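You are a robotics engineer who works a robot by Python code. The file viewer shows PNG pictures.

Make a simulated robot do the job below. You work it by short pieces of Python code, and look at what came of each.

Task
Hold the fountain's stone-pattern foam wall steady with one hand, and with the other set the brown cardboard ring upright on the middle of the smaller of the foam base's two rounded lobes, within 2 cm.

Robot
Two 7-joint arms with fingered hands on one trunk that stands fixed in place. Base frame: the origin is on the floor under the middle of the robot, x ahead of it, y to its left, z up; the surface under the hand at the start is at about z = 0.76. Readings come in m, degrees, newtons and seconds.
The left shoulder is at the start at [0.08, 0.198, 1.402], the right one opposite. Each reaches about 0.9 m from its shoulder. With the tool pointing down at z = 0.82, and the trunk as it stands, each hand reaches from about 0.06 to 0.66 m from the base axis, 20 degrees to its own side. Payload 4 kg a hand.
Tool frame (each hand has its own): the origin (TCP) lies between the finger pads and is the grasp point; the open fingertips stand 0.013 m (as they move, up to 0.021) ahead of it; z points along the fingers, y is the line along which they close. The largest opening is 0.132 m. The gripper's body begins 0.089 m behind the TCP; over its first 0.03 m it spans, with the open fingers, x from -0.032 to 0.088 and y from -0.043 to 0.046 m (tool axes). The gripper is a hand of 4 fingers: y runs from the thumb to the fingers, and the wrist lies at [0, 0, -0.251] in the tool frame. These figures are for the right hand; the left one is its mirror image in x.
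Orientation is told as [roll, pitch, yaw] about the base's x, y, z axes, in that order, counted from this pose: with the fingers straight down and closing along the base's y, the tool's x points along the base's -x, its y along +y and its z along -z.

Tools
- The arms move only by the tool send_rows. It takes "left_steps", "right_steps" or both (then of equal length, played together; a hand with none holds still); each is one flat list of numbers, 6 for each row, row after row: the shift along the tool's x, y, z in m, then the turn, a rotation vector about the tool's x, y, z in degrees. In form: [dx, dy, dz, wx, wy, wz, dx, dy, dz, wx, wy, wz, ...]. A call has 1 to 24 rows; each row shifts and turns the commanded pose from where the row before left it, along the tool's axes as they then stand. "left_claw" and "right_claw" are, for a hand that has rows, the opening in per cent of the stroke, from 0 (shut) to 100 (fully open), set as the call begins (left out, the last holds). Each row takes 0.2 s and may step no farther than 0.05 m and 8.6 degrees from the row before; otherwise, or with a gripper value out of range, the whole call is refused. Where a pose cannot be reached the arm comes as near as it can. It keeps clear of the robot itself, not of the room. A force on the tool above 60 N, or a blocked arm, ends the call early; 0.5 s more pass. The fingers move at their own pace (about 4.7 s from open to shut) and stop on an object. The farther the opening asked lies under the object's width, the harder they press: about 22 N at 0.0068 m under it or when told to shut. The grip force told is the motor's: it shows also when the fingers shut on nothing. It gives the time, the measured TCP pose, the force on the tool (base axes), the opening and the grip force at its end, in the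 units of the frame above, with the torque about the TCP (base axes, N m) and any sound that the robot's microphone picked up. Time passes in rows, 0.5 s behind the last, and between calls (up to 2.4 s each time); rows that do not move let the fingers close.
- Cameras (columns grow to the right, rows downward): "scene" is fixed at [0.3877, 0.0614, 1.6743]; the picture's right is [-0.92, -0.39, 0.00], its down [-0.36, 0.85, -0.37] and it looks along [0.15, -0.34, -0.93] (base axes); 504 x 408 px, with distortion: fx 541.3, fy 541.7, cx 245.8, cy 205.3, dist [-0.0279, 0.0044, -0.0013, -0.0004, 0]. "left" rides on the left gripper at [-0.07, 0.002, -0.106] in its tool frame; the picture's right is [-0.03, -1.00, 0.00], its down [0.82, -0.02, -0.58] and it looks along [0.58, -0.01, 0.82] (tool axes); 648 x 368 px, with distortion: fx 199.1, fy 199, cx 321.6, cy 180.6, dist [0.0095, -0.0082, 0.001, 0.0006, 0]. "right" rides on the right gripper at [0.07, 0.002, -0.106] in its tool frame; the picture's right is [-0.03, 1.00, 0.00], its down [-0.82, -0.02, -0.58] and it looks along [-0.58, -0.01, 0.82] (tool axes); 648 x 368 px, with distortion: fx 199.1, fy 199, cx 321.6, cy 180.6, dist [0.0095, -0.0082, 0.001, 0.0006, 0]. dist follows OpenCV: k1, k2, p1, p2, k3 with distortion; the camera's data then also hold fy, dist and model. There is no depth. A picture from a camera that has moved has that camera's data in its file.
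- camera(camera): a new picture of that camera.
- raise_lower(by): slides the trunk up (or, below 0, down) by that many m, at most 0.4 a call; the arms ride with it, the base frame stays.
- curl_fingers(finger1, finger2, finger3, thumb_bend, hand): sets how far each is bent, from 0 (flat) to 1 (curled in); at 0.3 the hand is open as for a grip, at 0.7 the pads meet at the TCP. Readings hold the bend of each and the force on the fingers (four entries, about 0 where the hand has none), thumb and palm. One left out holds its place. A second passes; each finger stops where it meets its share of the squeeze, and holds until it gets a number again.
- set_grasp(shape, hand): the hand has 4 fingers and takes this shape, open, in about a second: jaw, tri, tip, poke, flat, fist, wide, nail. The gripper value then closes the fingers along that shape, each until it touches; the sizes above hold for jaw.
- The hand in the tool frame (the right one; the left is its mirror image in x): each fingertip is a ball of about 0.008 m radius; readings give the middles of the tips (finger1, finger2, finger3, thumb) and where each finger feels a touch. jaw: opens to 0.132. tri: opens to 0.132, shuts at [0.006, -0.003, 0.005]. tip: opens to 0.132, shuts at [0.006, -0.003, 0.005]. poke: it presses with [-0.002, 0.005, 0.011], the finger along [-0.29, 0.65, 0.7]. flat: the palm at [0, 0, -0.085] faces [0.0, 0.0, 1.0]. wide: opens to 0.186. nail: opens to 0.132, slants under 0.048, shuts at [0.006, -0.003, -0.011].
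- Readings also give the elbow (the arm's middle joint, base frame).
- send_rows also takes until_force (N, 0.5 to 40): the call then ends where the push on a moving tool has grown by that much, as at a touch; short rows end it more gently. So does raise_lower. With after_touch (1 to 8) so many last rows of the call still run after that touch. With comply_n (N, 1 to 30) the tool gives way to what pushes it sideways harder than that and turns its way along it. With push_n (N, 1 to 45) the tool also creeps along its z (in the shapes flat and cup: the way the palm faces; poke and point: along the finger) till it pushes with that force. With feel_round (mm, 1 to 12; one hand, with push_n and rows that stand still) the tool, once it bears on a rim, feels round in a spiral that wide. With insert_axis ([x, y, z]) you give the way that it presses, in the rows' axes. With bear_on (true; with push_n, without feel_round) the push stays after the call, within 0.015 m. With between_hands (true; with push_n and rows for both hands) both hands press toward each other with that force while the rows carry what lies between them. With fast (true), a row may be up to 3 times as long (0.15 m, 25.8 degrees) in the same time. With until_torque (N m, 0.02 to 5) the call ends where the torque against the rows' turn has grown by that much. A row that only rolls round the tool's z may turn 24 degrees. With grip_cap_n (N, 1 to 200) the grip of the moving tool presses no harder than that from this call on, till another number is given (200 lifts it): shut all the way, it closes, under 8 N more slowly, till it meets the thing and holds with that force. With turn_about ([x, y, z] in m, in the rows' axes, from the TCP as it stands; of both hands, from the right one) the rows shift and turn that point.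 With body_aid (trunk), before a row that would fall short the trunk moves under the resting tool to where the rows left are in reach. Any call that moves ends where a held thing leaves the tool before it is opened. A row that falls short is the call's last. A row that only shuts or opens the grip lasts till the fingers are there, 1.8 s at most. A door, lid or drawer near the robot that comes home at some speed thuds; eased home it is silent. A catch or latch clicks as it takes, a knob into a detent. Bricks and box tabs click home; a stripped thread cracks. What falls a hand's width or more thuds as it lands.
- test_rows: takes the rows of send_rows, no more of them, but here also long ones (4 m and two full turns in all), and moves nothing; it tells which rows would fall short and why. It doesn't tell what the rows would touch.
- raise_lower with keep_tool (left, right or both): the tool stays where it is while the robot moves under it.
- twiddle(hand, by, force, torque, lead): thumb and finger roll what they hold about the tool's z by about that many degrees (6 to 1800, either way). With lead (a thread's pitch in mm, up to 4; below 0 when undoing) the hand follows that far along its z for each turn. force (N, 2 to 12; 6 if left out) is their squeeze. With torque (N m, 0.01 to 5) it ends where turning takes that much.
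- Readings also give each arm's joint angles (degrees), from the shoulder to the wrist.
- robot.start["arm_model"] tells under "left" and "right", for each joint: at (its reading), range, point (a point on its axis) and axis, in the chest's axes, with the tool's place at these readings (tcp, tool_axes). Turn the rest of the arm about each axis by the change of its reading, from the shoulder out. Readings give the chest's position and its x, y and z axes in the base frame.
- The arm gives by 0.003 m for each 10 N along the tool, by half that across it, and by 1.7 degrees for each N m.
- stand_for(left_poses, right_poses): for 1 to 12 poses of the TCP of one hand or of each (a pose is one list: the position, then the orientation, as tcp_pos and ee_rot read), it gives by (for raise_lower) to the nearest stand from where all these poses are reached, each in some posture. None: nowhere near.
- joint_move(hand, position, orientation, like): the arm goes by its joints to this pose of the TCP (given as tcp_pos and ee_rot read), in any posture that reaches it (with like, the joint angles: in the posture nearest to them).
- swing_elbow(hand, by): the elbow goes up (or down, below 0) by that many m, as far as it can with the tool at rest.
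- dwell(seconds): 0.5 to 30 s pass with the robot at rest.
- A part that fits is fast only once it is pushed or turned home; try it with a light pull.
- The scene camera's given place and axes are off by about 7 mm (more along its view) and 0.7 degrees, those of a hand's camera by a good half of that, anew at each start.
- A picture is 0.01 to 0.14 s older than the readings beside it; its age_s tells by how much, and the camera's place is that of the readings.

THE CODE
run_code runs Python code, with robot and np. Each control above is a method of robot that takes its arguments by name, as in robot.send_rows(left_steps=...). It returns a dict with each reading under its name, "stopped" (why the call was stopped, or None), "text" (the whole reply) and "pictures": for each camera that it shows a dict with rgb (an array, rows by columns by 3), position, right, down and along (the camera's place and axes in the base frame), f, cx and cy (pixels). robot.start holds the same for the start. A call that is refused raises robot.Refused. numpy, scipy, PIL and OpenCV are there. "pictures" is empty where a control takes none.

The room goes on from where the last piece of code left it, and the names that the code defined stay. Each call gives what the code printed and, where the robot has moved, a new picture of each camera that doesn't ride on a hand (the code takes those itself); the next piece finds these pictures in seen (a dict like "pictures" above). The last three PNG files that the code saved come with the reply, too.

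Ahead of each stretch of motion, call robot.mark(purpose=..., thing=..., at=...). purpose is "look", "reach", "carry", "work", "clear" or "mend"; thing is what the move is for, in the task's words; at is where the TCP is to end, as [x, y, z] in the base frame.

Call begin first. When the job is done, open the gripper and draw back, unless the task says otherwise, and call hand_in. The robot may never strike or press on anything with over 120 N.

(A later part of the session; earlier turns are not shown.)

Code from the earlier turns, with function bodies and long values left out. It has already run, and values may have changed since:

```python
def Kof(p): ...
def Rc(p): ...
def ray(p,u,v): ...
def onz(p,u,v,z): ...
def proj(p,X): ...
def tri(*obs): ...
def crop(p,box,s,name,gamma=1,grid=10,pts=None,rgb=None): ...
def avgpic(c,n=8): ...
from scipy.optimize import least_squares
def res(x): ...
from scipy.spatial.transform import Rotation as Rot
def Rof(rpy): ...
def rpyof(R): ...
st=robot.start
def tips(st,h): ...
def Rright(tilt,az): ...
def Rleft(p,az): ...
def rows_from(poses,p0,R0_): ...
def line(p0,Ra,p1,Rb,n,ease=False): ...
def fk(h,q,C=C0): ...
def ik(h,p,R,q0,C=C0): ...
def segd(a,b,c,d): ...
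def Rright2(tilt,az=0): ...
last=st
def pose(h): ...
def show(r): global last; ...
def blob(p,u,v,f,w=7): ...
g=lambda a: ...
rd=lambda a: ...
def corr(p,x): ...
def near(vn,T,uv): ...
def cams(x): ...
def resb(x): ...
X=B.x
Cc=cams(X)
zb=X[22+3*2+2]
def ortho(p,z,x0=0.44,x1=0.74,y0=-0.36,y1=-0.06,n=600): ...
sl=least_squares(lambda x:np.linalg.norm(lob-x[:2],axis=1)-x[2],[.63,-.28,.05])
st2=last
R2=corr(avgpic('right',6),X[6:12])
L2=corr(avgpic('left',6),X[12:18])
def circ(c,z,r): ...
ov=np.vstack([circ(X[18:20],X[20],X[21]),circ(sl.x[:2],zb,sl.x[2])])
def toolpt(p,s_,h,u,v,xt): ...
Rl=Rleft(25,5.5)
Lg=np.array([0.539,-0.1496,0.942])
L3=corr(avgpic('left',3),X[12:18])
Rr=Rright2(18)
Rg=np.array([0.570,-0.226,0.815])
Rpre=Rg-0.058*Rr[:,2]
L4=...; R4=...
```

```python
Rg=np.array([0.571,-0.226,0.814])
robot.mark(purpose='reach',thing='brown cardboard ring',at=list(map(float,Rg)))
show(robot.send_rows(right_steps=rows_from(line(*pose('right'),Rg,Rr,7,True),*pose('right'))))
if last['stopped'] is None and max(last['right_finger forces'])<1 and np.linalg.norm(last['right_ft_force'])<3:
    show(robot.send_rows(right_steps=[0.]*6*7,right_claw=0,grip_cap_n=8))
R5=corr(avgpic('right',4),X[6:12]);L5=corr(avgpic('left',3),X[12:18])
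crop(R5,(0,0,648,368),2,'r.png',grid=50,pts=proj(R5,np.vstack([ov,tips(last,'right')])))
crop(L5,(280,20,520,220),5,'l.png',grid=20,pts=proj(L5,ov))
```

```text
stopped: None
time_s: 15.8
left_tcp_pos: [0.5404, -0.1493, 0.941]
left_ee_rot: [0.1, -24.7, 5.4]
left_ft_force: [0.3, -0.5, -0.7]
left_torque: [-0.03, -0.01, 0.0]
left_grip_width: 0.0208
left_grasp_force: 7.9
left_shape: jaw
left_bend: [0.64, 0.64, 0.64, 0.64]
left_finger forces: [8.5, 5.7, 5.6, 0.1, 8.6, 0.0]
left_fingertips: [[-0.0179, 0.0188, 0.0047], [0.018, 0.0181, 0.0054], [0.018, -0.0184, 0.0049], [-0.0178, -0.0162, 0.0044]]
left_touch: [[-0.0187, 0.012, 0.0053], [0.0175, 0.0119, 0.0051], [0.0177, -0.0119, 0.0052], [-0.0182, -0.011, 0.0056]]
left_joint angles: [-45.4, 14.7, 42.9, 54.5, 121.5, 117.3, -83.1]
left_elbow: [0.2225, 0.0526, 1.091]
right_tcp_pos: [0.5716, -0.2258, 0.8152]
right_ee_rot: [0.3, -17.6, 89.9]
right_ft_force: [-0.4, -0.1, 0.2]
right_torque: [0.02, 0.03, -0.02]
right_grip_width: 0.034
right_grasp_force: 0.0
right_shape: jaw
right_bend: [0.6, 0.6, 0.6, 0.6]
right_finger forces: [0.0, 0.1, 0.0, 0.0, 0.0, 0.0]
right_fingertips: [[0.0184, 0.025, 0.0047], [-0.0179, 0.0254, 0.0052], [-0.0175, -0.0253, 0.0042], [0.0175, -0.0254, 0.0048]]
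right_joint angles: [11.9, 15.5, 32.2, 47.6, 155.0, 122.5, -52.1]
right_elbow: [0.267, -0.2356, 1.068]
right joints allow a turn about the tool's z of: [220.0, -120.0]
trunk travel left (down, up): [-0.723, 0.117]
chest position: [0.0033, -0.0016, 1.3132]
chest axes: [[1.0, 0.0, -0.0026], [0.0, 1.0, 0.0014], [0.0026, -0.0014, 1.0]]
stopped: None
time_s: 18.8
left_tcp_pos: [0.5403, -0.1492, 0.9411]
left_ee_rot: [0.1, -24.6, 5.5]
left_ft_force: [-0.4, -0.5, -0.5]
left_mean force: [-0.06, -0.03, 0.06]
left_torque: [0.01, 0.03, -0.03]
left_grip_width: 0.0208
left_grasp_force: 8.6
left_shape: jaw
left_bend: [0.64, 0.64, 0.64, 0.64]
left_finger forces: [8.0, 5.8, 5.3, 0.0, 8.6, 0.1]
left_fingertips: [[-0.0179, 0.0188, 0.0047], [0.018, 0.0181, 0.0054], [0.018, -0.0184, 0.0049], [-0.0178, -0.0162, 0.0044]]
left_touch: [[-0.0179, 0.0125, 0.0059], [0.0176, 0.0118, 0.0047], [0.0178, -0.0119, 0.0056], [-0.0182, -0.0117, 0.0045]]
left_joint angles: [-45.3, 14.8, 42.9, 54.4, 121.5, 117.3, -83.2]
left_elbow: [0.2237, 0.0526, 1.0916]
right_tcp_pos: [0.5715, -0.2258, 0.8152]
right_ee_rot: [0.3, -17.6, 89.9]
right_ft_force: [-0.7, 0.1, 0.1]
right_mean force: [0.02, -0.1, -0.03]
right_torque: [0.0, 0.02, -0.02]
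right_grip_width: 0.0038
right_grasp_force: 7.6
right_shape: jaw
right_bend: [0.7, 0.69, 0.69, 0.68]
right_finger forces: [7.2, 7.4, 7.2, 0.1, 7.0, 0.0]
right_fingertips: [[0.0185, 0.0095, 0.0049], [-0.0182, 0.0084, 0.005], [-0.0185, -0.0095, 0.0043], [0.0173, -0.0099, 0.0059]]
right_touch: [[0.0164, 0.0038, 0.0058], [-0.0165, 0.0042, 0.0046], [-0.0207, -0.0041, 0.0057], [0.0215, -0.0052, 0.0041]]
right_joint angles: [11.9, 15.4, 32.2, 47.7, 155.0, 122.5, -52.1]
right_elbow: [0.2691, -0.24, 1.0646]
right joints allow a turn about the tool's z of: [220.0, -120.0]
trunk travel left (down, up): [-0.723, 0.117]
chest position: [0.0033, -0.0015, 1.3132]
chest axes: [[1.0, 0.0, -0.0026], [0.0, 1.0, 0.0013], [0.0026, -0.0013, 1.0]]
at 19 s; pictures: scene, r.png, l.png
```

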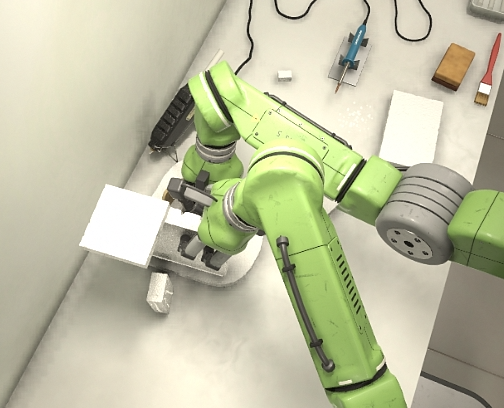

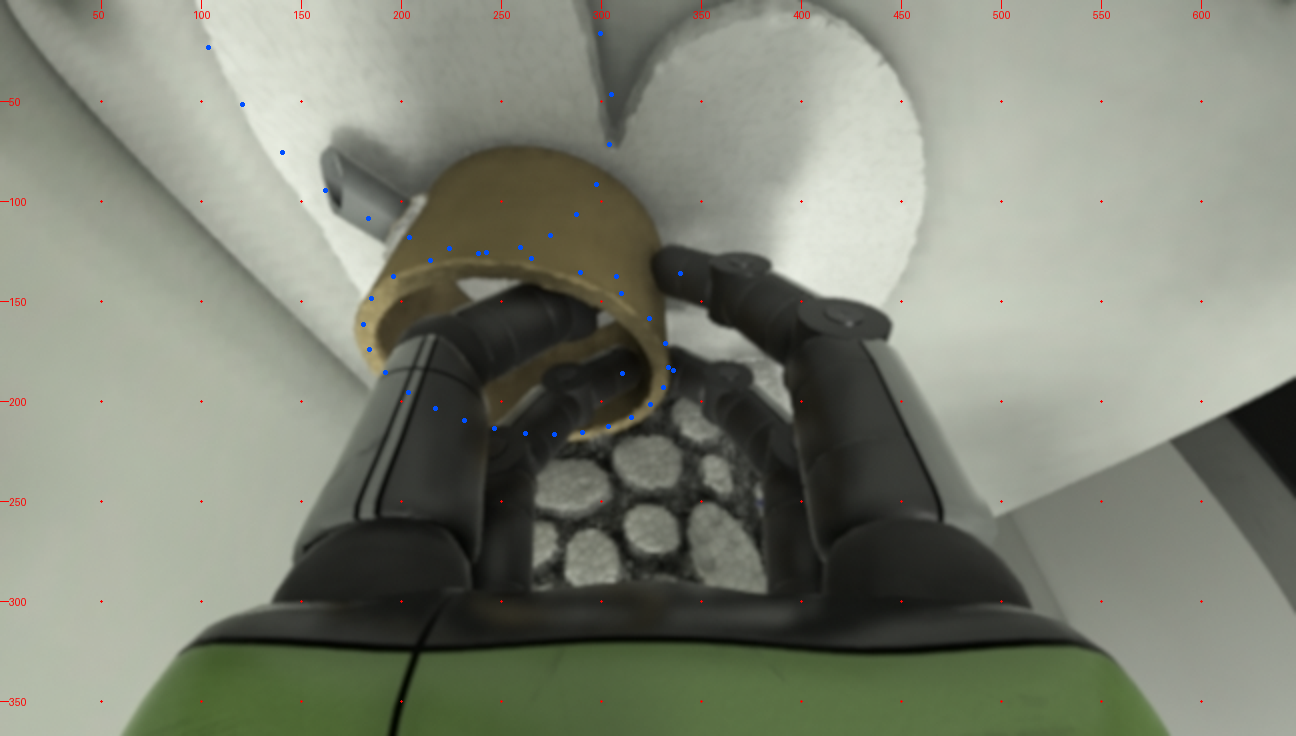

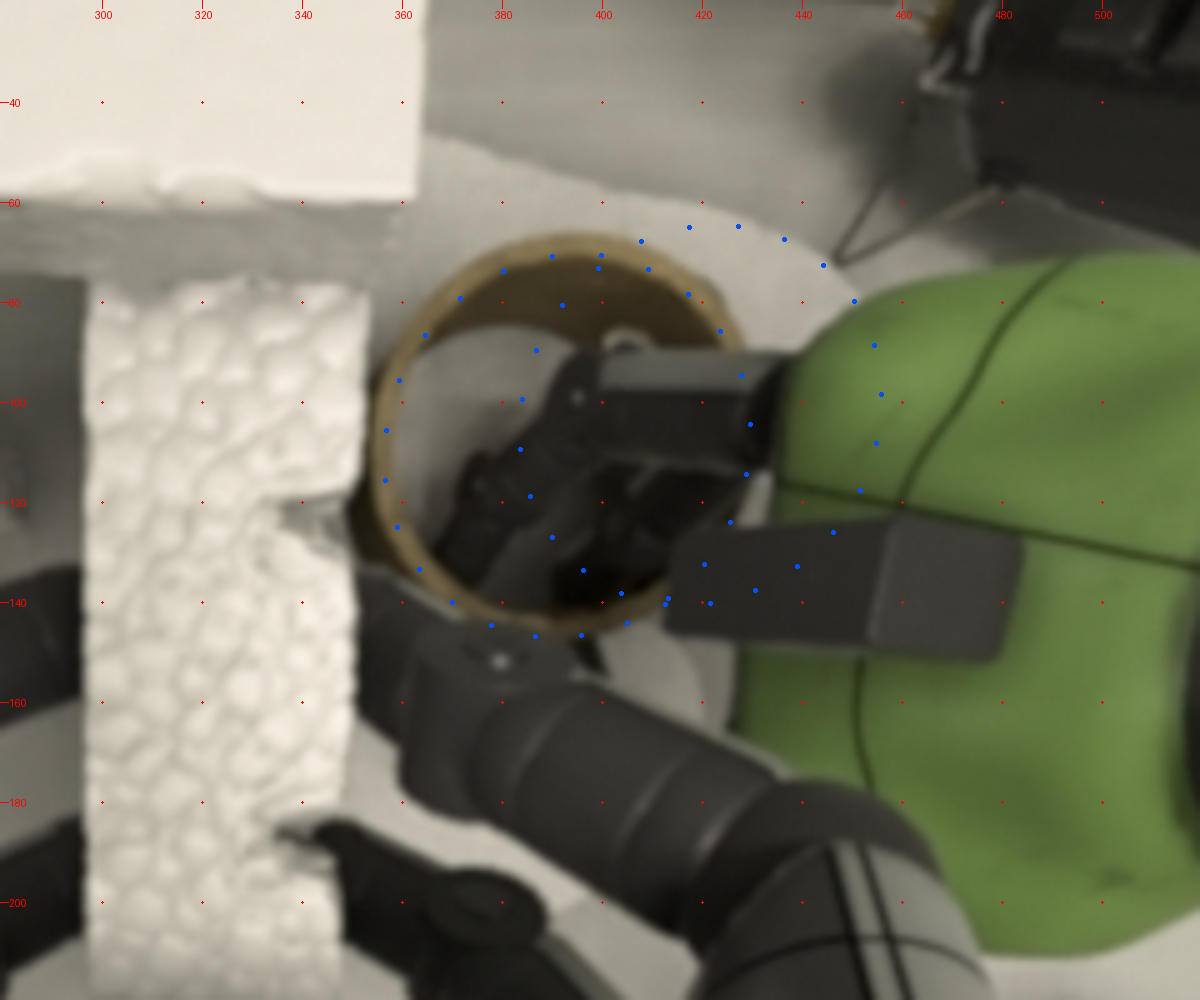

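```python
print('tube tip',tri((R4,210,67),(R5,165,88),(R2,290,173),(Cc['R1'],292,135.5)))
print('tube root',tri((R4,234,85),(R5,202,109),(R2,305,173),(Cc['R1'],304,135.5)))
G=[]
for n,a,b in [('nose',(150,146),(326,260)),('topfront',(160,140),(318,265)),('label',(187,119),(296,258.5)),('lowfront',(172,144),(314,246)),('foot',(222,108),(262,224))]:
    t=tri((Cc['S0'],*a),(Cc['R0'],*b));print(n,t);G.append(t[0])
print('wire foot',tri((Cc['S0'],176.7,161.3),(L2,421,69.5),(L5,447,72),(R2,261,159.5)))
print('wire up',tri((Cc['S0'],174.3,146.5),(L2,441.5,58),(L5,479,56.5),(R2,243,170)))
# ring pose in the grip
def ringfit(obs,x0):
    def f(x):
        n=Rot.from_rotvec([x[3],x[4],0]).apply([0,0,1]);o=[]
        for p,pts in obs:
            for u,v in pts:
                a,d=ray(p,u,v);q=a+d*((x[:3]-a)@n)/(d@n);o.append(np.linalg.norm(q-x[:3])-0.0425)
        return o
    s=least_squares(f,list(x0)+[0,0]);return s.x[:3],np.degrees(s.x[3:]),np.std(s.fun)
print(ringfit([(R5,[(182,166),(186,150),(200,140),(222,134),(245,134.5),(275,139),(300,149),(320,165),(329,185),(326,202),(312,213),(292,218)]),(L5,[(355.5,112),(358,95),(368,79),(380,71),(395,68.5),(410,71.5),(421,79),(426,88),(364,134),(380,143.5),(395,144.5),(408,140)])],X[18:21]))
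crop(L3,(380,0,600,160),6,'l.png',gamma=0.6,grid=10)
```

```text
tube tip (array([ 0.6533, -0.2724,  0.7928]), [0.002, 0.0049, 0.0044, 0.002])
tube root (array([ 0.641 , -0.2557,  0.7901]), [0.0024, 0.0038, 0.0034, 0.0023])
nose (array([ 0.7162, -0.2976,  0.818 ]), [0.0008, 0.0008])
topfront (array([ 0.7001, -0.3121,  0.8375]), [0.0043, 0.0043])
label (array([ 0.671 , -0.3627,  0.842 ]), [0.0005, 0.0005])
lowfront (array([ 0.6888, -0.3259,  0.7977]), [0.0004, 0.0004])
foot (array([ 0.6443, -0.4509,  0.7653]), [0.0001, 0.0001])
wire foot (array([ 0.6782, -0.3125,  0.7645]), [0.0017, 0.0011, 0.0024, 0.0017])
wire up (array([ 0.6878, -0.3298,  0.7933]), [0.0049, 0.0012, 0.0048, 0.0017])
(array([ 0.6101, -0.2243,  0.8299]), array([-1.3623,  2.4462]), np.float64(0.0006206455936897446))
at 19 s; pictures: l.png
```

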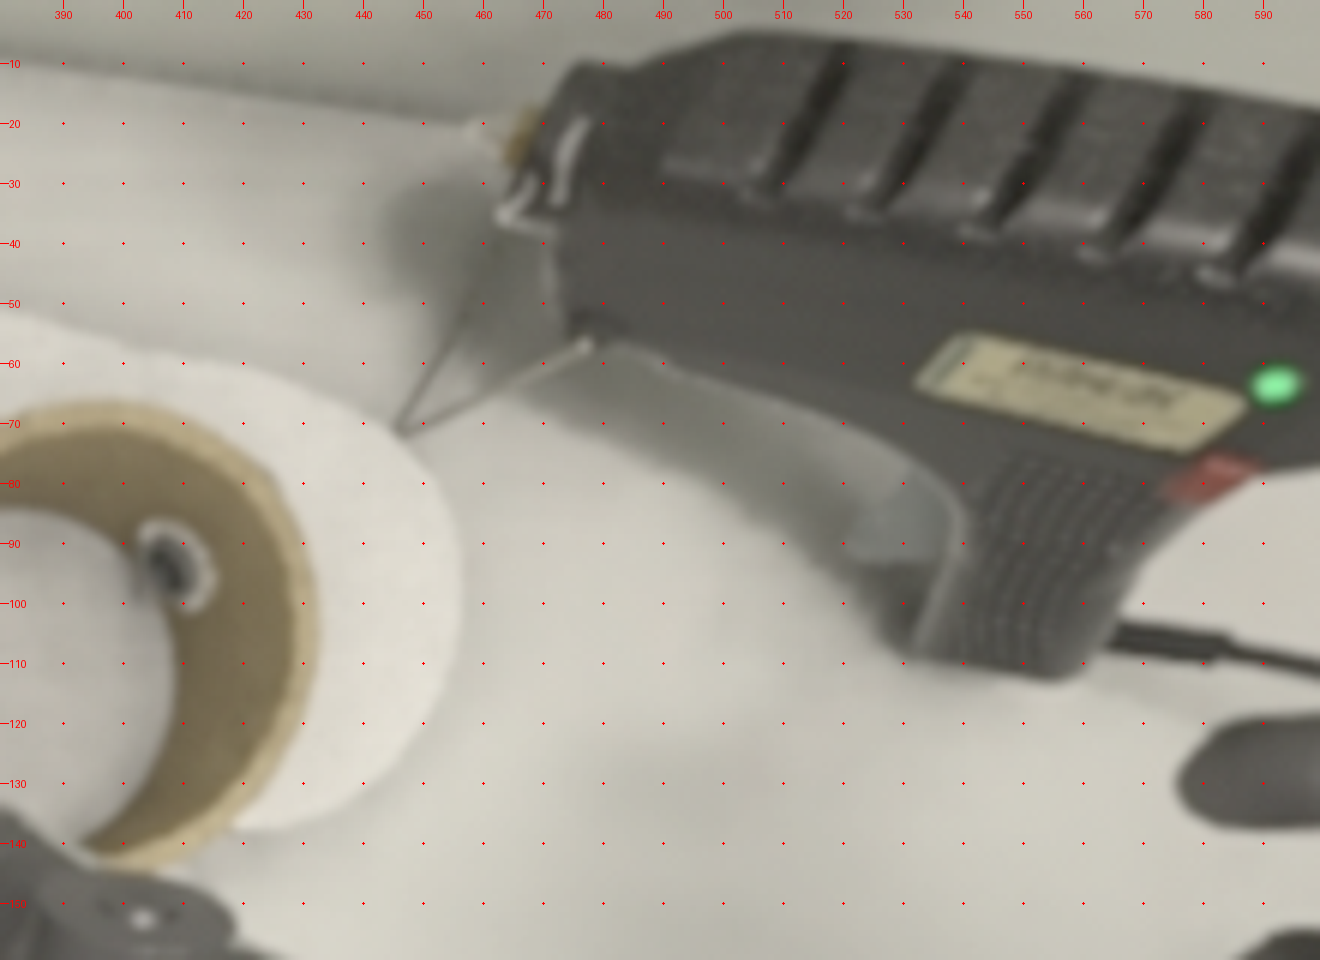

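```python
p0,Ra=pose('right');c0=np.array([0.609,-0.225,0.8035]);c1=np.array([0.630,-0.276,0.8022+0.007])
dR=Rot.from_euler('z',-20,degrees=True)*Rot.from_rotvec([1.0,-2.0,0],degrees=True)
path=[]
for s_,h in [(0,0.004),(0.02,0.011),(0.12,0.017),(0.3,0.020),(0.5,0.021),(0.7,0.020),(0.87,0.016),(0.97,0.011),(1,c1[2]-c0[2])]:
    Q=Rot.from_rotvec(dR.as_rotvec()*s_).as_matrix();c=c0+(c1-c0)*s_;c[2]=c0[2]+h
    path.append((c+Q@(p0-c0),Q@Ra))
rows=rows_from(path,p0,Ra)
t=robot.test_rows(right_steps=rows)['text'];print(t)
if t.startswith('every row'):
    robot.mark(purpose='carry',thing='brown cardboard ring',at=list(map(float,path[-1][0]-[0,0,0.007])))
    show(robot.send_rows(right_steps=rows))
    R6=corr(avgpic('right',4),X[6:12]);L6=corr(avgpic('left',3),X[12:18])
    ov2=np.vstack([circ(c1,X[20]+0.007,X[21]),circ(sl.x[:2],zb,sl.x[2])])
    crop(R6,(0,0,648,368),2,'r.png',grid=50,pts=proj(R6,ov2))
    crop(L6,(280,0,520,200),5,'l.png',grid=20,pts=proj(L6,ov2))
```

```text
every row is in reach
right fingertips at the last pose, as now bent (base frame): [[0.58, -0.276, 0.809], [0.591, -0.244, 0.821], [0.608, -0.25, 0.822], [0.598, -0.283, 0.81]]
stopped: None
time_s: 21.0
left_tcp_pos: [0.5404, -0.1493, 0.941]
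left_ee_rot: [0.1, -24.6, 5.5]
left_ft_force: [-0.3, 1.3, -0.1]
left_torque: [-0.04, 0.03, 0.01]
left_grip_width: 0.0205
left_grasp_force: 8.2
left_shape: jaw
left_bend: [0.64, 0.64, 0.64, 0.64]
left_finger forces: [8.1, 5.8, 5.3, 0.1, 8.5, 0.1]
left_fingertips: [[-0.0179, 0.0188, 0.0047], [0.018, 0.0181, 0.0054], [0.018, -0.0184, 0.0049], [-0.0178, -0.0162, 0.0044]]
left_touch: [[-0.0182, 0.0117, 0.005], [0.0184, 0.0121, 0.005], [0.0183, -0.0118, 0.005], [-0.0174, -0.0118, 0.0045]]
left_joint angles: [-45.3, 14.7, 42.9, 54.4, 121.5, 117.3, -83.2]
left_elbow: [0.2221, 0.052, 1.091]
right_tcp_pos: [0.5949, -0.2642, 0.8196]
right_ee_rot: [-1.9, -19.1, 70.3]
right_ft_force: [0.6, 0.1, -1.0]
right_torque: [-0.01, 0.03, -0.01]
right_grip_width: 0.004
right_grasp_force: 7.8
right_shape: jaw
right_bend: [0.7, 0.69, 0.69, 0.68]
right_finger forces: [7.5, 7.5, 7.1, 0.0, 7.2, 0.1]
right_fingertips: [[0.0185, 0.0095, 0.0049], [-0.0182, 0.0084, 0.005], [-0.0185, -0.0095, 0.0043], [0.0173, -0.0099, 0.0059]]
right_touch: [[0.0161, 0.0042, 0.0062], [-0.0168, 0.0039, 0.0058], [-0.0212, -0.0039, 0.0061], [0.021, -0.0044, 0.0037]]
right_joint angles: [16.4, 15.6, 29.3, 52.2, 161.0, 114.6, -32.6]
right_elbow: [0.2605, -0.2498, 1.0585]
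right joints allow a turn about the tool's z of: [200.0, -140.0]
trunk travel left (down, up): [-0.723, 0.117]
chest position: [0.0035, -0.0019, 1.3128]
chest axes: [[1.0, 0.0, -0.0027], [0.0, 1.0, 0.0015], [0.0027, -0.0015, 1.0]]
at 21 s; pictures: scene, r.png, l.png
```

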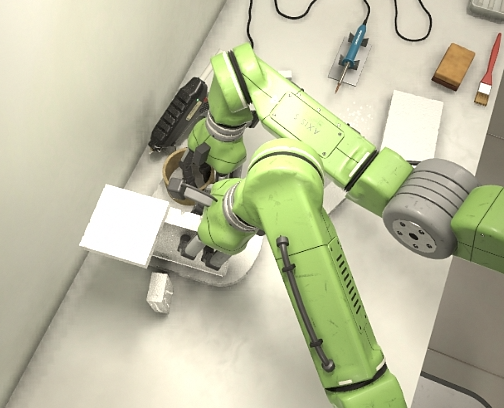

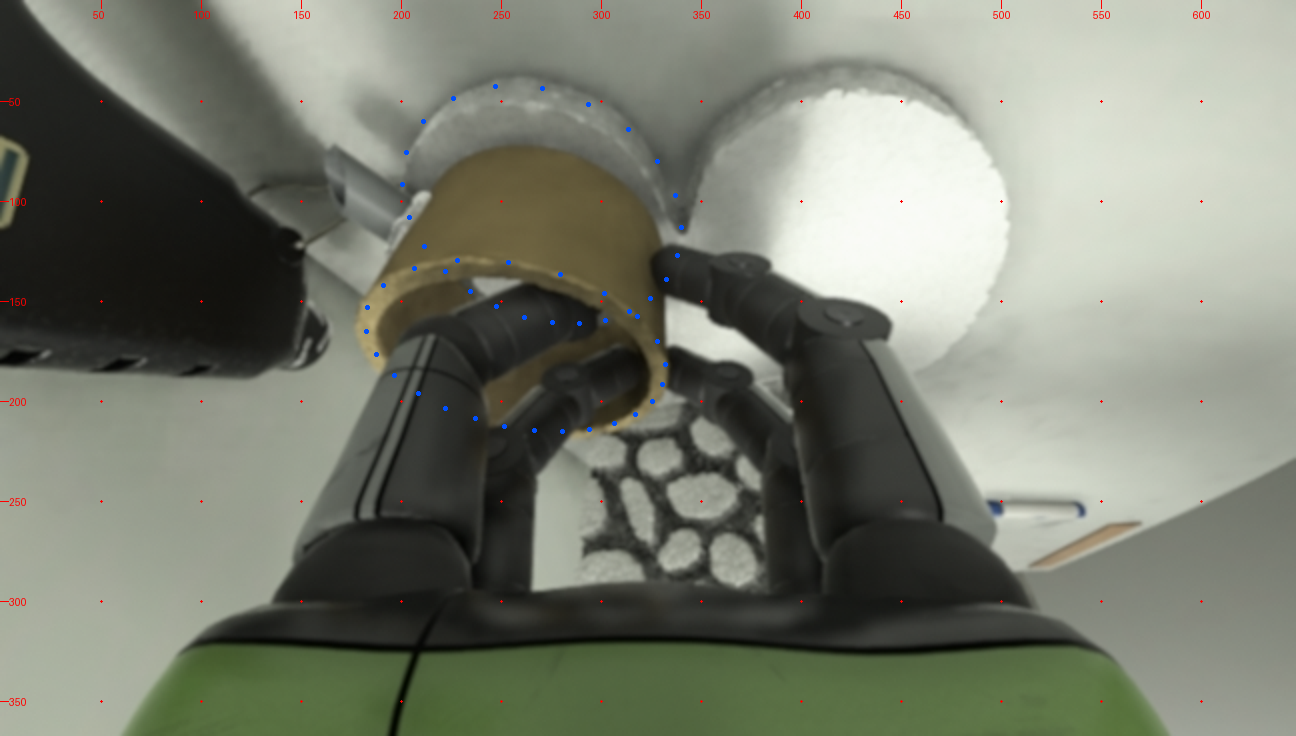

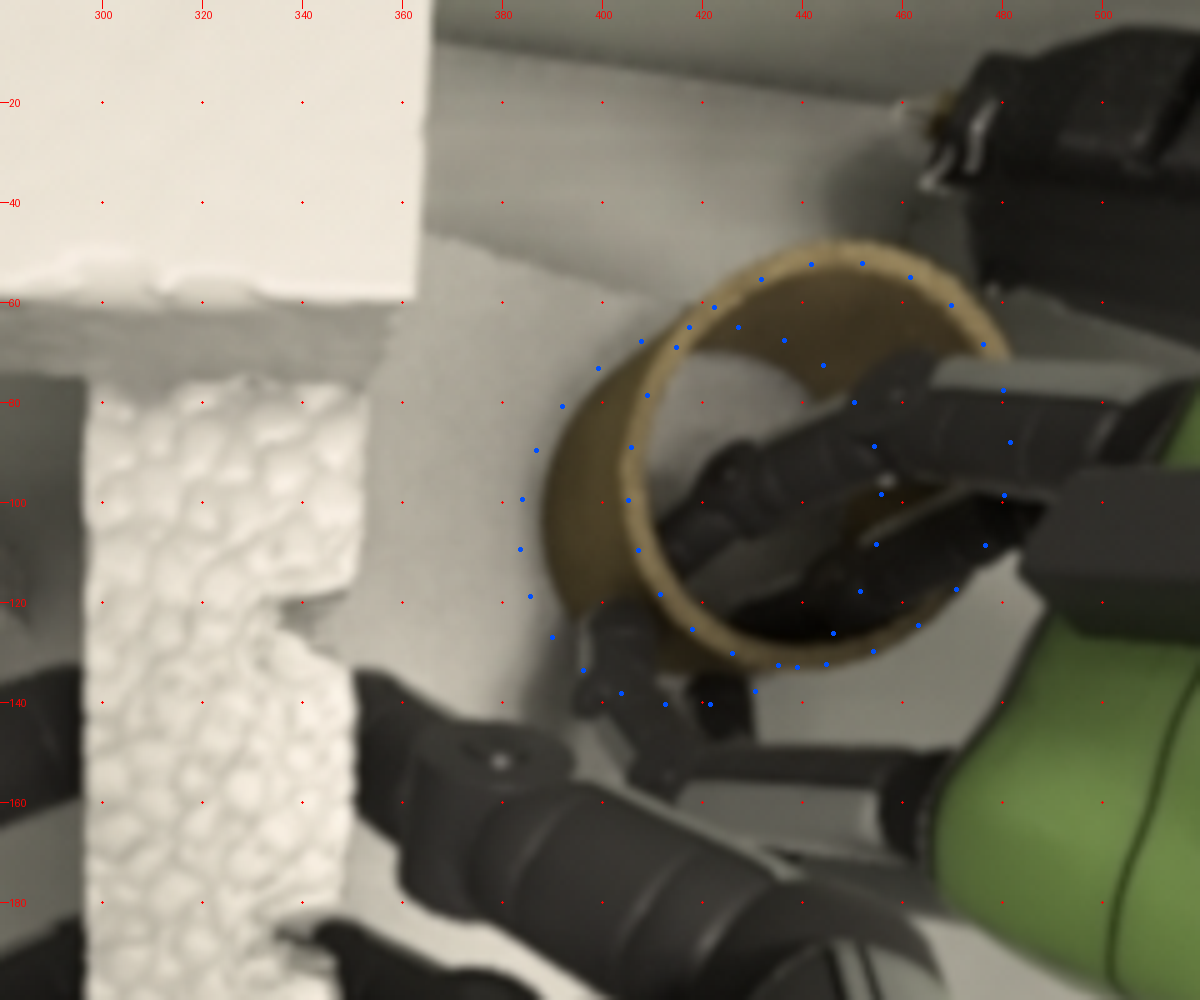

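```python
p0,Ra=pose('right')
robot.mark(purpose='carry',thing='brown cardboard ring',at=list(map(float,p0-[0,0,0.007])))
show(robot.send_rows(right_steps=rows_from(line(p0,Ra,p0-[0,0,0.0096],Ra,8),p0,Ra),until_force=2))
R7=corr(avgpic('right',4),X[6:12]);L7=corr(avgpic('left',3),X[12:18])
ov2=np.vstack([circ(c1,X[20],X[21]),circ(sl.x[:2],zb,sl.x[2])])
crop(R7,(120,0,420,240),4,'r.png',grid=50,pts=proj(R7,ov2))
```

```text
stopped: stopped in row 7 (right hand): the force on the tool changed by as much as was asked; the commanded pose now lies on the row's line, as far along as the tool got
time_s: 22.9
left_tcp_pos: [0.5403, -0.1491, 0.941]
left_ee_rot: [0.1, -24.6, 5.5]
left_ft_force: [-0.4, 0.5, -0.7]
left_torque: [0.0, 0.05, 0.02]
left_grip_width: 0.0216
left_grasp_force: 7.8
left_shape: jaw
left_bend: [0.64, 0.64, 0.64, 0.63]
left_finger forces: [8.4, 5.9, 5.5, 0.0, 9.0, 0.1]
left_fingertips: [[-0.0179, 0.0188, 0.0047], [0.018, 0.0181, 0.0054], [0.018, -0.0184, 0.0049], [-0.0178, -0.0162, 0.0044]]
left_touch: [[-0.0175, 0.0115, 0.0048], [0.0181, 0.012, 0.0047], [0.0179, -0.0118, 0.0048], [-0.0182, -0.0123, 0.0055]]
left_joint angles: [-45.3, 14.8, 42.8, 54.4, 121.5, 117.3, -83.2]
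left_elbow: [0.2221, 0.0516, 1.0933]
right_tcp_pos: [0.5942, -0.2645, 0.8148]
right_ee_rot: [-2.0, -19.0, 70.4]
right_ft_force: [0.5, 0.4, 0.7]
right_torque: [-0.02, 0.03, 0.01]
right_grip_width: 0.0041
right_grasp_force: 7.3
right_shape: jaw
right_bend: [0.7, 0.69, 0.69, 0.68]
right_finger forces: [7.7, 7.6, 7.1, 0.0, 7.3, 0.0]
right_fingertips: [[0.018, 0.007, 0.0051], [-0.0182, 0.0084, 0.005], [-0.0185, -0.0095, 0.0043], [0.0173, -0.0099, 0.0059]]
right_touch: [[0.0162, 0.0027, 0.0055], [-0.0168, 0.0034, 0.0052], [-0.0206, -0.0037, 0.0061], [0.0215, -0.0055, 0.0033]]
right_joint angles: [16.4, 15.8, 28.7, 51.9, 161.5, 113.5, -32.3]
right_elbow: [0.2582, -0.2498, 1.0558]
right joints allow a turn about the tool's z of: [200.0, -140.0]
trunk travel left (down, up): [-0.723, 0.117]
chest position: [0.0032, -0.0017, 1.3128]
chest axes: [[1.0, 0.0, -0.0025], [0.0, 1.0, 0.0013], [0.0025, -0.0013, 1.0]]
stopped in row 7 (right hand): the force on the tool changed by as much as was asked; the commanded pose now lies on the row's line, as far along as the tool got
at 23 s; pictures: scene, r.png
```

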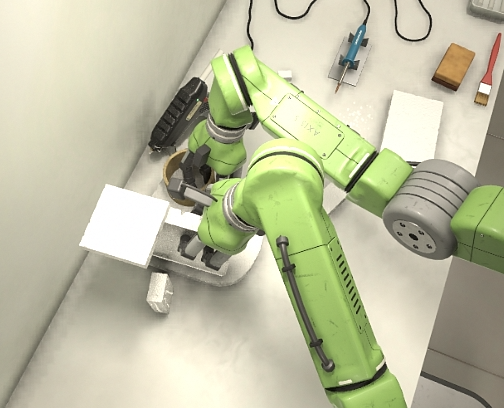

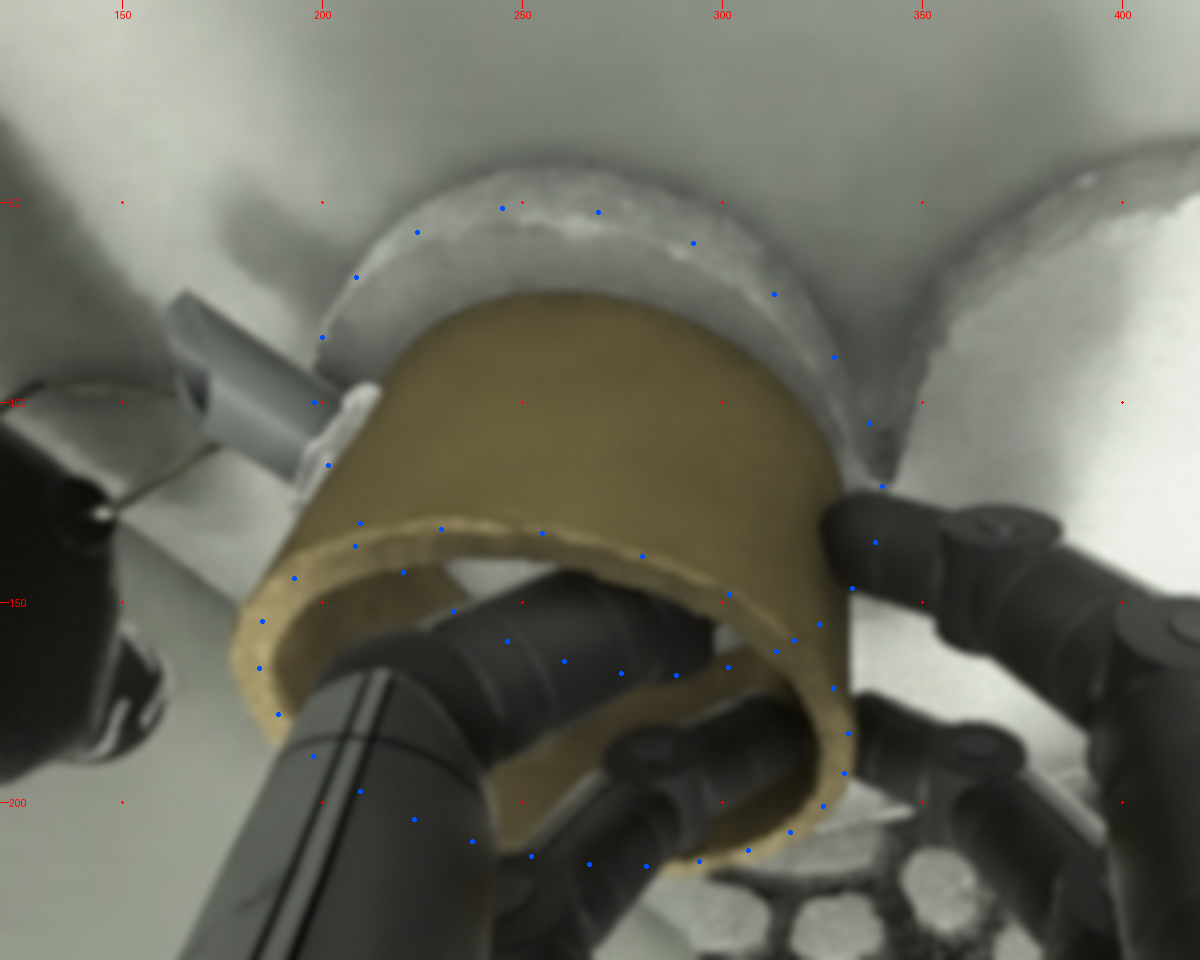

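```python
p0,Ra=pose('right');z=Ra[:,2]
pe=np.array([0.50,-0.335,0.925])
path=[(p0-d*z,Ra) for d in(0.005,0.015,0.03,0.048)]
a=path[-1][0];b=a-0.045*z
path+=[((1-t)**2*a+2*t*(1-t)*b+t*t*pe,Ra) for t in(0.22,0.44,0.64,0.8,0.93,1)]
rows=rows_from(path,p0,Ra);t=robot.test_rows(right_steps=rows)['text'];print(t)
robot.mark(purpose='clear',thing='brown cardboard ring',at=list(map(float,pe)))
r=robot.send_rows(right_steps=[0.]*6,right_claw=24);last=r
print(r['stopped'],r['right_grip_width'],r['right_finger forces'])
if r['right_grip_width']>0.025 and max(r['right_finger forces'])<0.5 and t.startswith('every row'):
    show(robot.send_rows(right_steps=rows))
R8=corr(avgpic('right',4),X[6:12]);L8=corr(avgpic('left',3),X[12:18])
crop(R8,(140,40,440,280),4,'r.png',grid=20,pts=proj(R8,ov2))
crop(L8,(280,0,620,200),4,'l.png',grid=20,pts=proj(L8,ov2))
```

```text
every row is in reach
right fingertips at the last pose, as now bent (base frame): [[0.487, -0.347, 0.915], [0.498, -0.314, 0.927], [0.514, -0.321, 0.927], [0.504, -0.353, 0.916]]
None 0.0313 [0.2, 0.1, 0.0, 0.1, 0.0, 0.0]
stopped: None
time_s: 26.8
left_tcp_pos: [0.5403, -0.1492, 0.941]
left_ee_rot: [0.1, -24.6, 5.5]
left_ft_force: [-0.7, 0.0, -0.4]
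left_torque: [0.05, 0.04, -0.02]
left_grip_width: 0.0216
left_grasp_force: 8.1
left_shape: jaw
left_bend: [0.64, 0.64, 0.64, 0.63]
left_finger forces: [8.5, 5.9, 5.4, 0.1, 8.9, 0.0]
left_fingertips: [[-0.0179, 0.0188, 0.0047], [0.018, 0.0181, 0.0054], [0.018, -0.0184, 0.0049], [-0.0178, -0.0162, 0.0044]]
left_touch: [[-0.0179, 0.0114, 0.0051], [0.0177, 0.0123, 0.005], [0.0184, -0.0116, 0.0054], [-0.0174, -0.0124, 0.0048]]
left_joint angles: [-45.3, 14.8, 42.8, 54.3, 121.6, 117.3, -83.2]
left_elbow: [0.2234, 0.054, 1.0911]
right_tcp_pos: [0.5004, -0.3355, 0.9257]
right_ee_rot: [-2.1, -18.7, 70.3]
right_ft_force: [0.8, -0.5, -0.9]
right_torque: [0.0, 0.01, -0.04]
right_grip_width: 0.0319
right_grasp_force: 0.1
right_shape: jaw
right_bend: [0.6, 0.6, 0.61, 0.6]
right_finger forces: [0.1, 0.0, 0.1, 0.0, 0.0, 0.1]
right_fingertips: [[0.018, 0.0246, 0.0048], [-0.0184, 0.0239, 0.0052], [-0.0182, -0.0244, 0.0051], [0.0183, -0.0237, 0.0052]]
right_joint angles: [28.7, -4.9, 58.3, 60.5, 139.2, 149.5, -61.7]
right_elbow: [0.2058, -0.2668, 1.0744]
right joints allow a turn about the tool's z of: [240.0, -120.0]
trunk travel left (down, up): [-0.723, 0.117]
chest position: [0.0036, -0.0021, 1.3134]
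chest axes: [[1.0, 0.0, -0.002], [0.0, 1.0, 0.0016], [0.002, -0.0016, 1.0]]
at 27 s; pictures: scene, r.png, l.png
```

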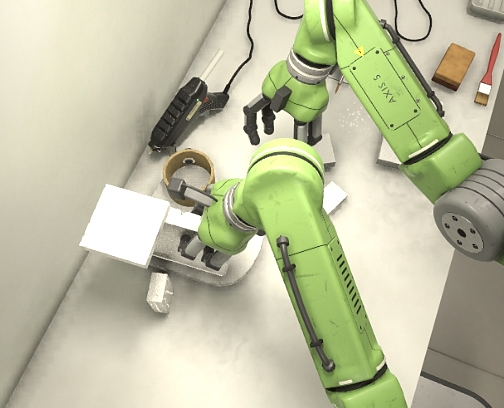

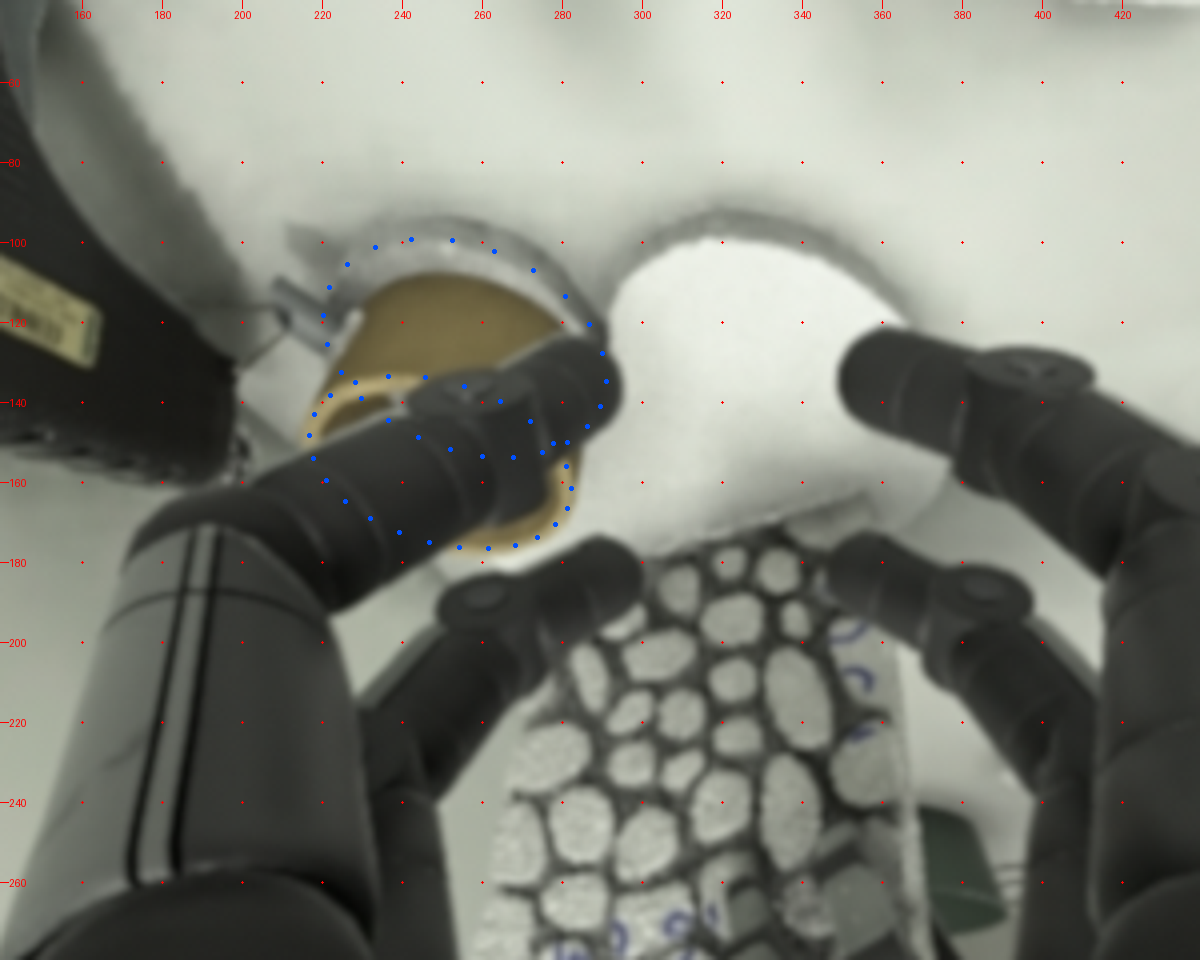

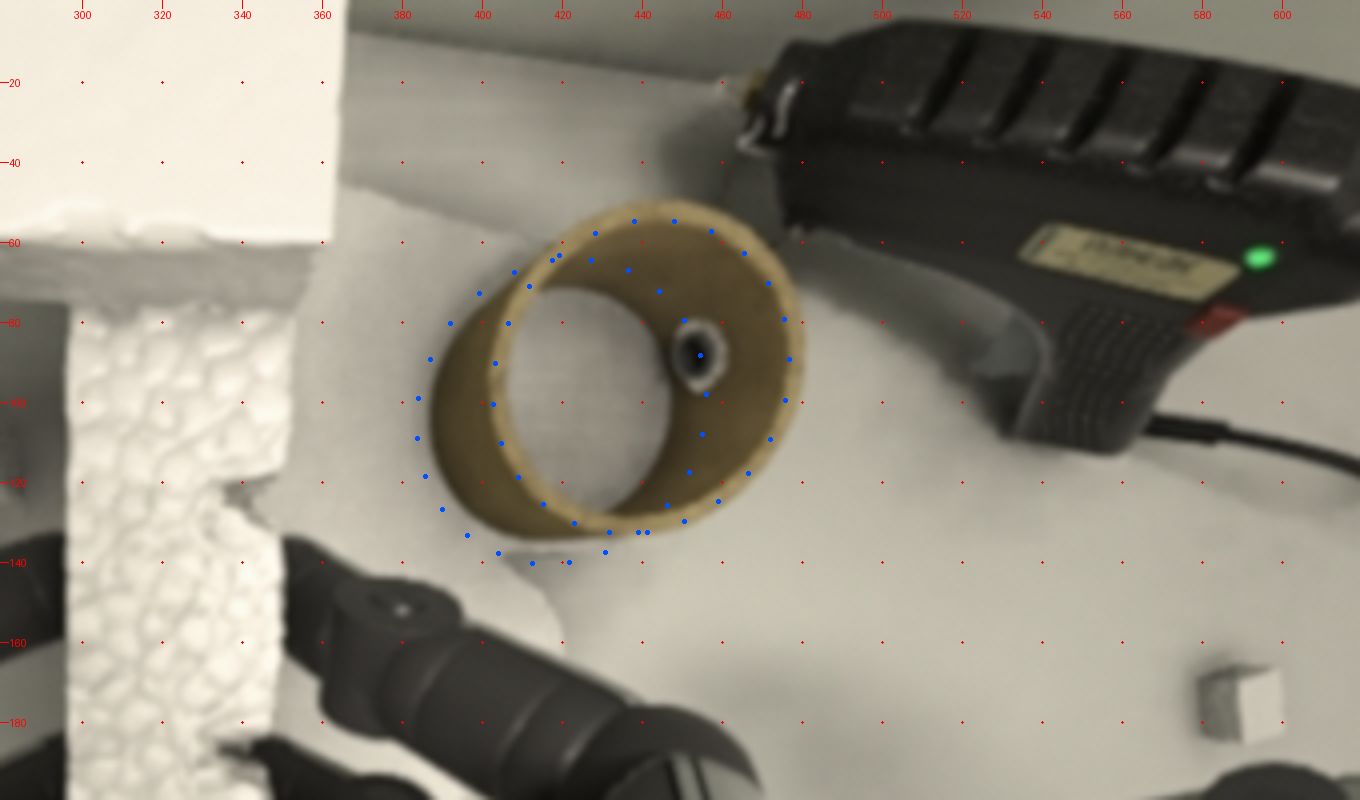

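```python
p0,Ra=pose('left');z=Ra[:,2]
pe=np.array([0.43,-0.05,1.03])
path=[(p0-d*z,Ra) for d in(0.008,0.025,0.045,0.068)]
a=path[-1][0];b=a-0.035*z
path+=[((1-t)**2*a+2*t*(1-t)*b+t*t*pe,Ra) for t in(0.28,0.5,0.68,0.83,0.94,1)]
rows=rows_from(path,p0,Ra);t=robot.test_rows(left_steps=rows)['text'];print(t)
robot.mark(purpose='clear',thing="fountain's stone-pattern foam wall",at=list(map(float,pe)))
r=robot.send_rows(left_steps=[0.]*6,left_claw=36);last=r
print(r['stopped'],r['left_grip_width'],r['left_finger forces'])
if r['left_grip_width']>0.04 and max(r['left_finger forces'])<0.5 and t.startswith('every row'):
    show(robot.send_rows(left_steps=rows,left_claw=75,right_steps=[0.]*len(rows),right_claw=70))
S9=corr(avgpic('scene',4),X[0:6]);R9=corr(avgpic('right',4),X[6:12])
crop(S9,(70,70,280,325),5,'s.png',gamma=1.8,pts=proj(S9,np.vstack([ov2,X[22+12:22+24].reshape(4,3),X[22:25]])))
crop(R9,(140,40,440,280),4,'r.png',grid=20,pts=proj(R9,ov2))
print(ringfit([(L8,[(403.5,95),(407,77),(420,61),(445,52.5),(465,59),(476,74),(478,90),(472,109),(458,124),(438,130.5),(418,126),(406,112)]),(R8,[(217,148),(223,138.5),(237,135),(280,162),(277,171),(262,176.5)])],[.63,-.276,.8285]))
```

```text
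every row is in reach
left fingertips at the last pose, as now bent (base frame): [[0.445, -0.03, 1.034], [0.413, -0.034, 1.019], [0.416, -0.069, 1.019], [0.449, -0.065, 1.034]]
None 0.0474 [0.0, 0.1, 0.1, 0.0, 0.1, 0.0]
stopped: None
time_s: 30.6
left_tcp_pos: [0.4295, -0.0519, 1.0314]
left_ee_rot: [-0.1, -24.8, 5.5]
left_ft_force: [0.5, -0.5, 0.3]
left_torque: [-0.01, 0.02, -0.01]
left_grip_width: 0.0994
left_grasp_force: 0.2
left_shape: jaw
left_bend: [0.4, 0.4, 0.4, 0.4]
left_finger forces: [0.0, 0.0, 0.1, 0.0, 0.0, 0.0]
left_fingertips: [[-0.0183, 0.057, 0.0064], [0.0174, 0.0572, 0.0063], [0.0179, -0.0562, 0.0054], [-0.0182, -0.0574, 0.0044]]
left_joint angles: [-46.9, -23.1, 79.4, 73.0, 100.3, 146.2, -107.2]
left_elbow: [0.1448, 0.1293, 1.0962]
right_tcp_pos: [0.5006, -0.3352, 0.9257]
right_ee_rot: [-2.0, -18.8, 70.3]
right_ft_force: [0.2, -0.2, 0.2]
right_torque: [-0.03, 0.0, 0.02]
right_grip_width: 0.0918
right_grasp_force: 0.1
right_shape: jaw
right_bend: [0.42, 0.42, 0.42, 0.42]
right_finger forces: [0.0, 0.0, 0.1, 0.0, 0.0, 0.0]
right_fingertips: [[0.0184, 0.0548, 0.0057], [-0.0183, 0.0543, 0.005], [-0.0179, -0.0541, 0.0053], [0.0182, -0.0544, 0.005]]
right_joint angles: [28.6, -4.5, 58.2, 60.1, 139.2, 149.5, -61.7]
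right_elbow: [0.2062, -0.2676, 1.0717]
left joints allow a turn about the tool's z of: [70.0, -290.0]
right joints allow a turn about the tool's z of: [240.0, -120.0]
trunk travel left (down, up): [-0.723, 0.117]
chest position: [0.0032, -0.0008, 1.3123]
chest axes: [[1.0, 0.0, -0.0016], [0.0, 1.0, 0.0009], [0.0016, -0.0009, 1.0]]
(array([ 0.6326, -0.2757,  0.8285]), array([-1.436 ,  1.9428]), np.float64(0.0007054572285566551))
at 31 s; pictures: scene, s.png, r.png
```

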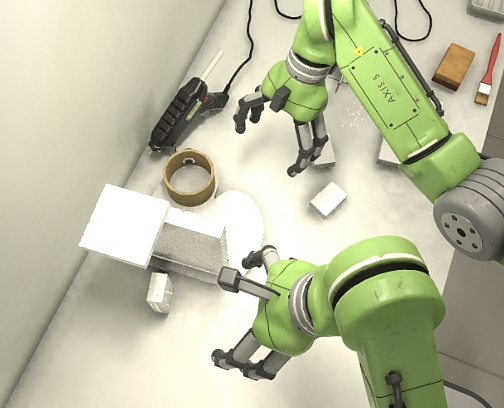

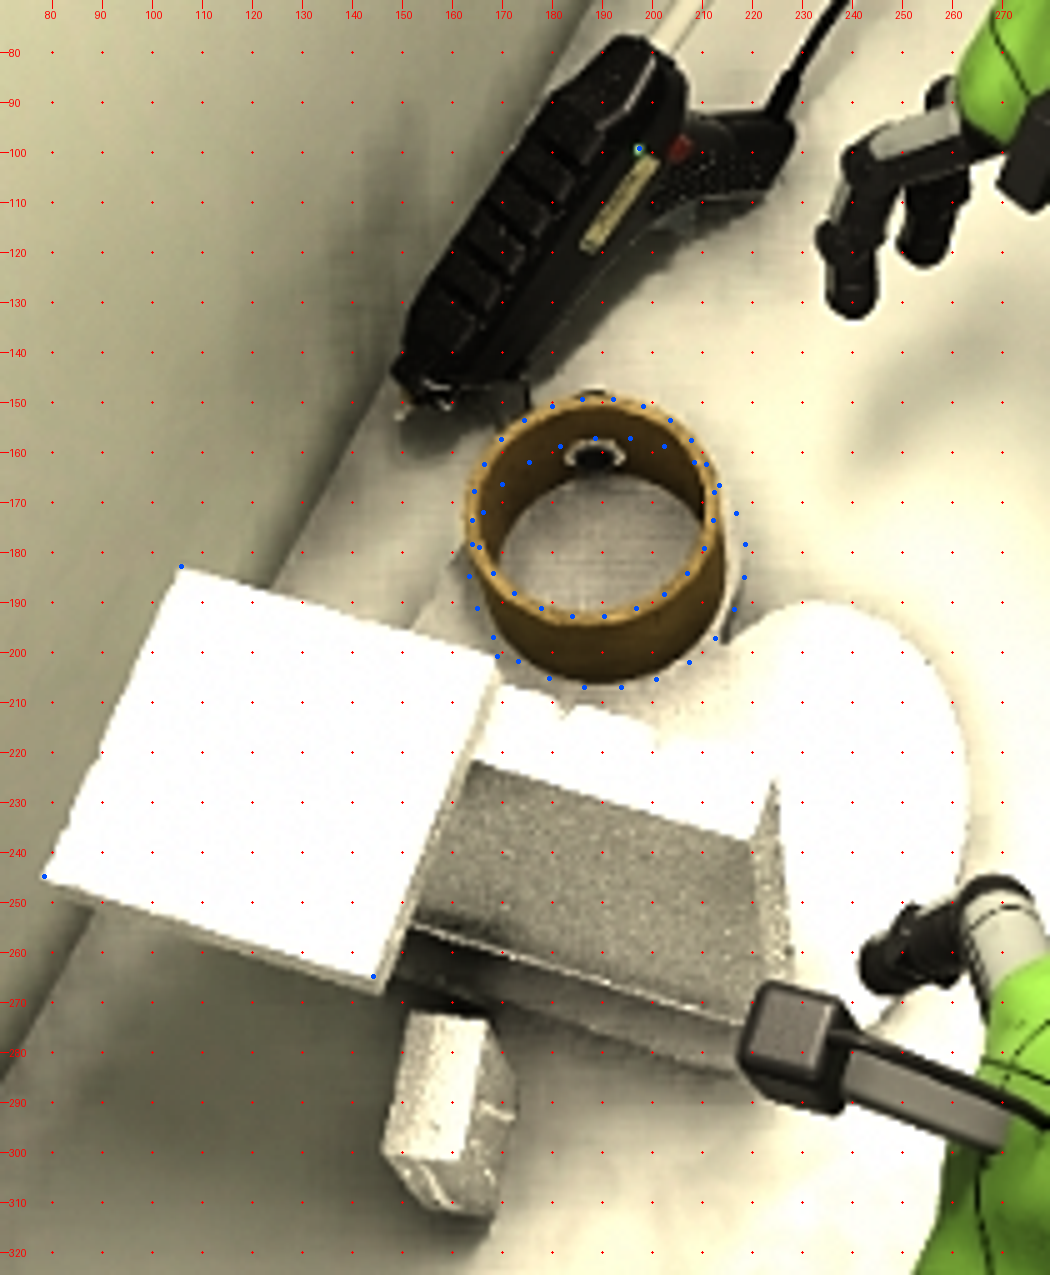

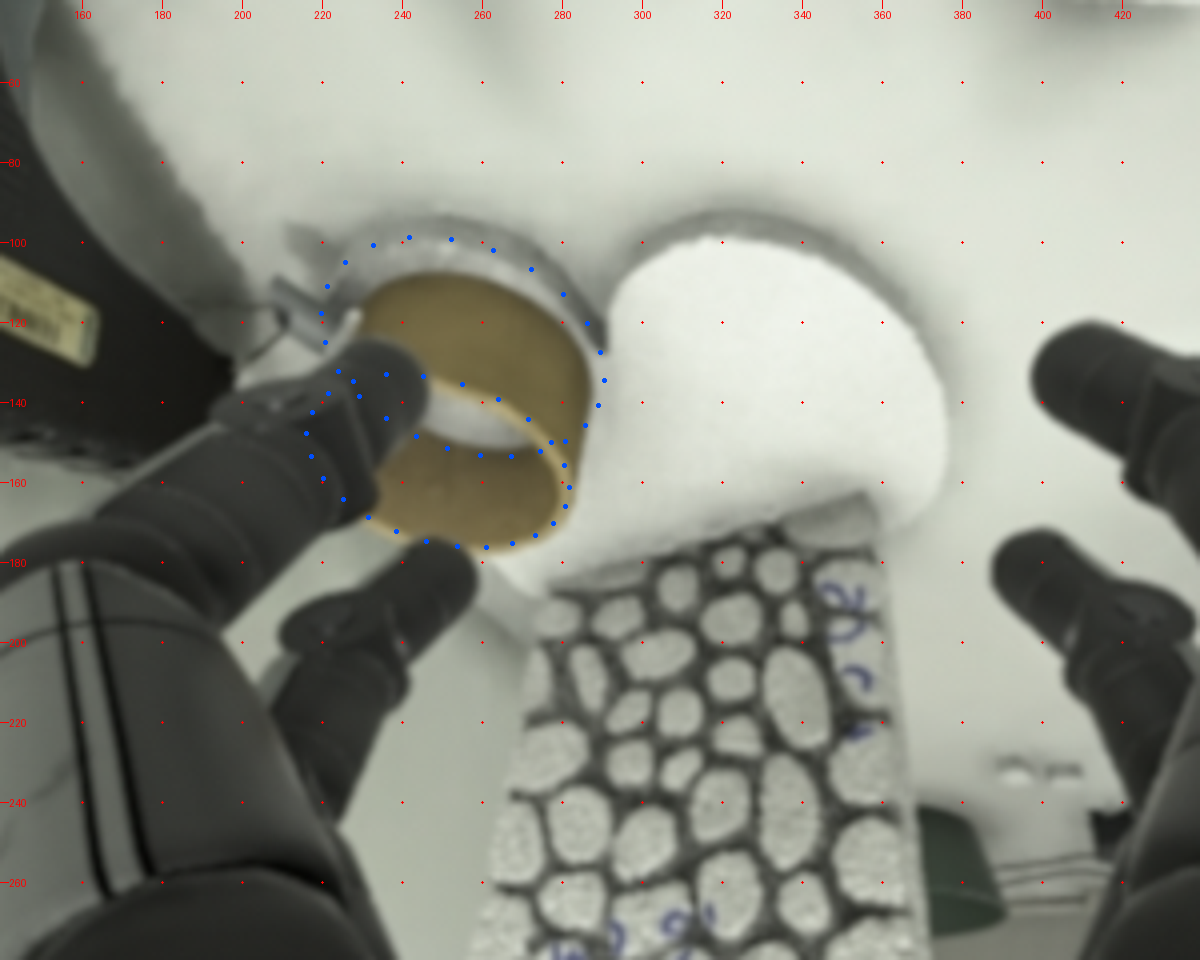

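Request:
hand_in()

```text
Handed in.
```

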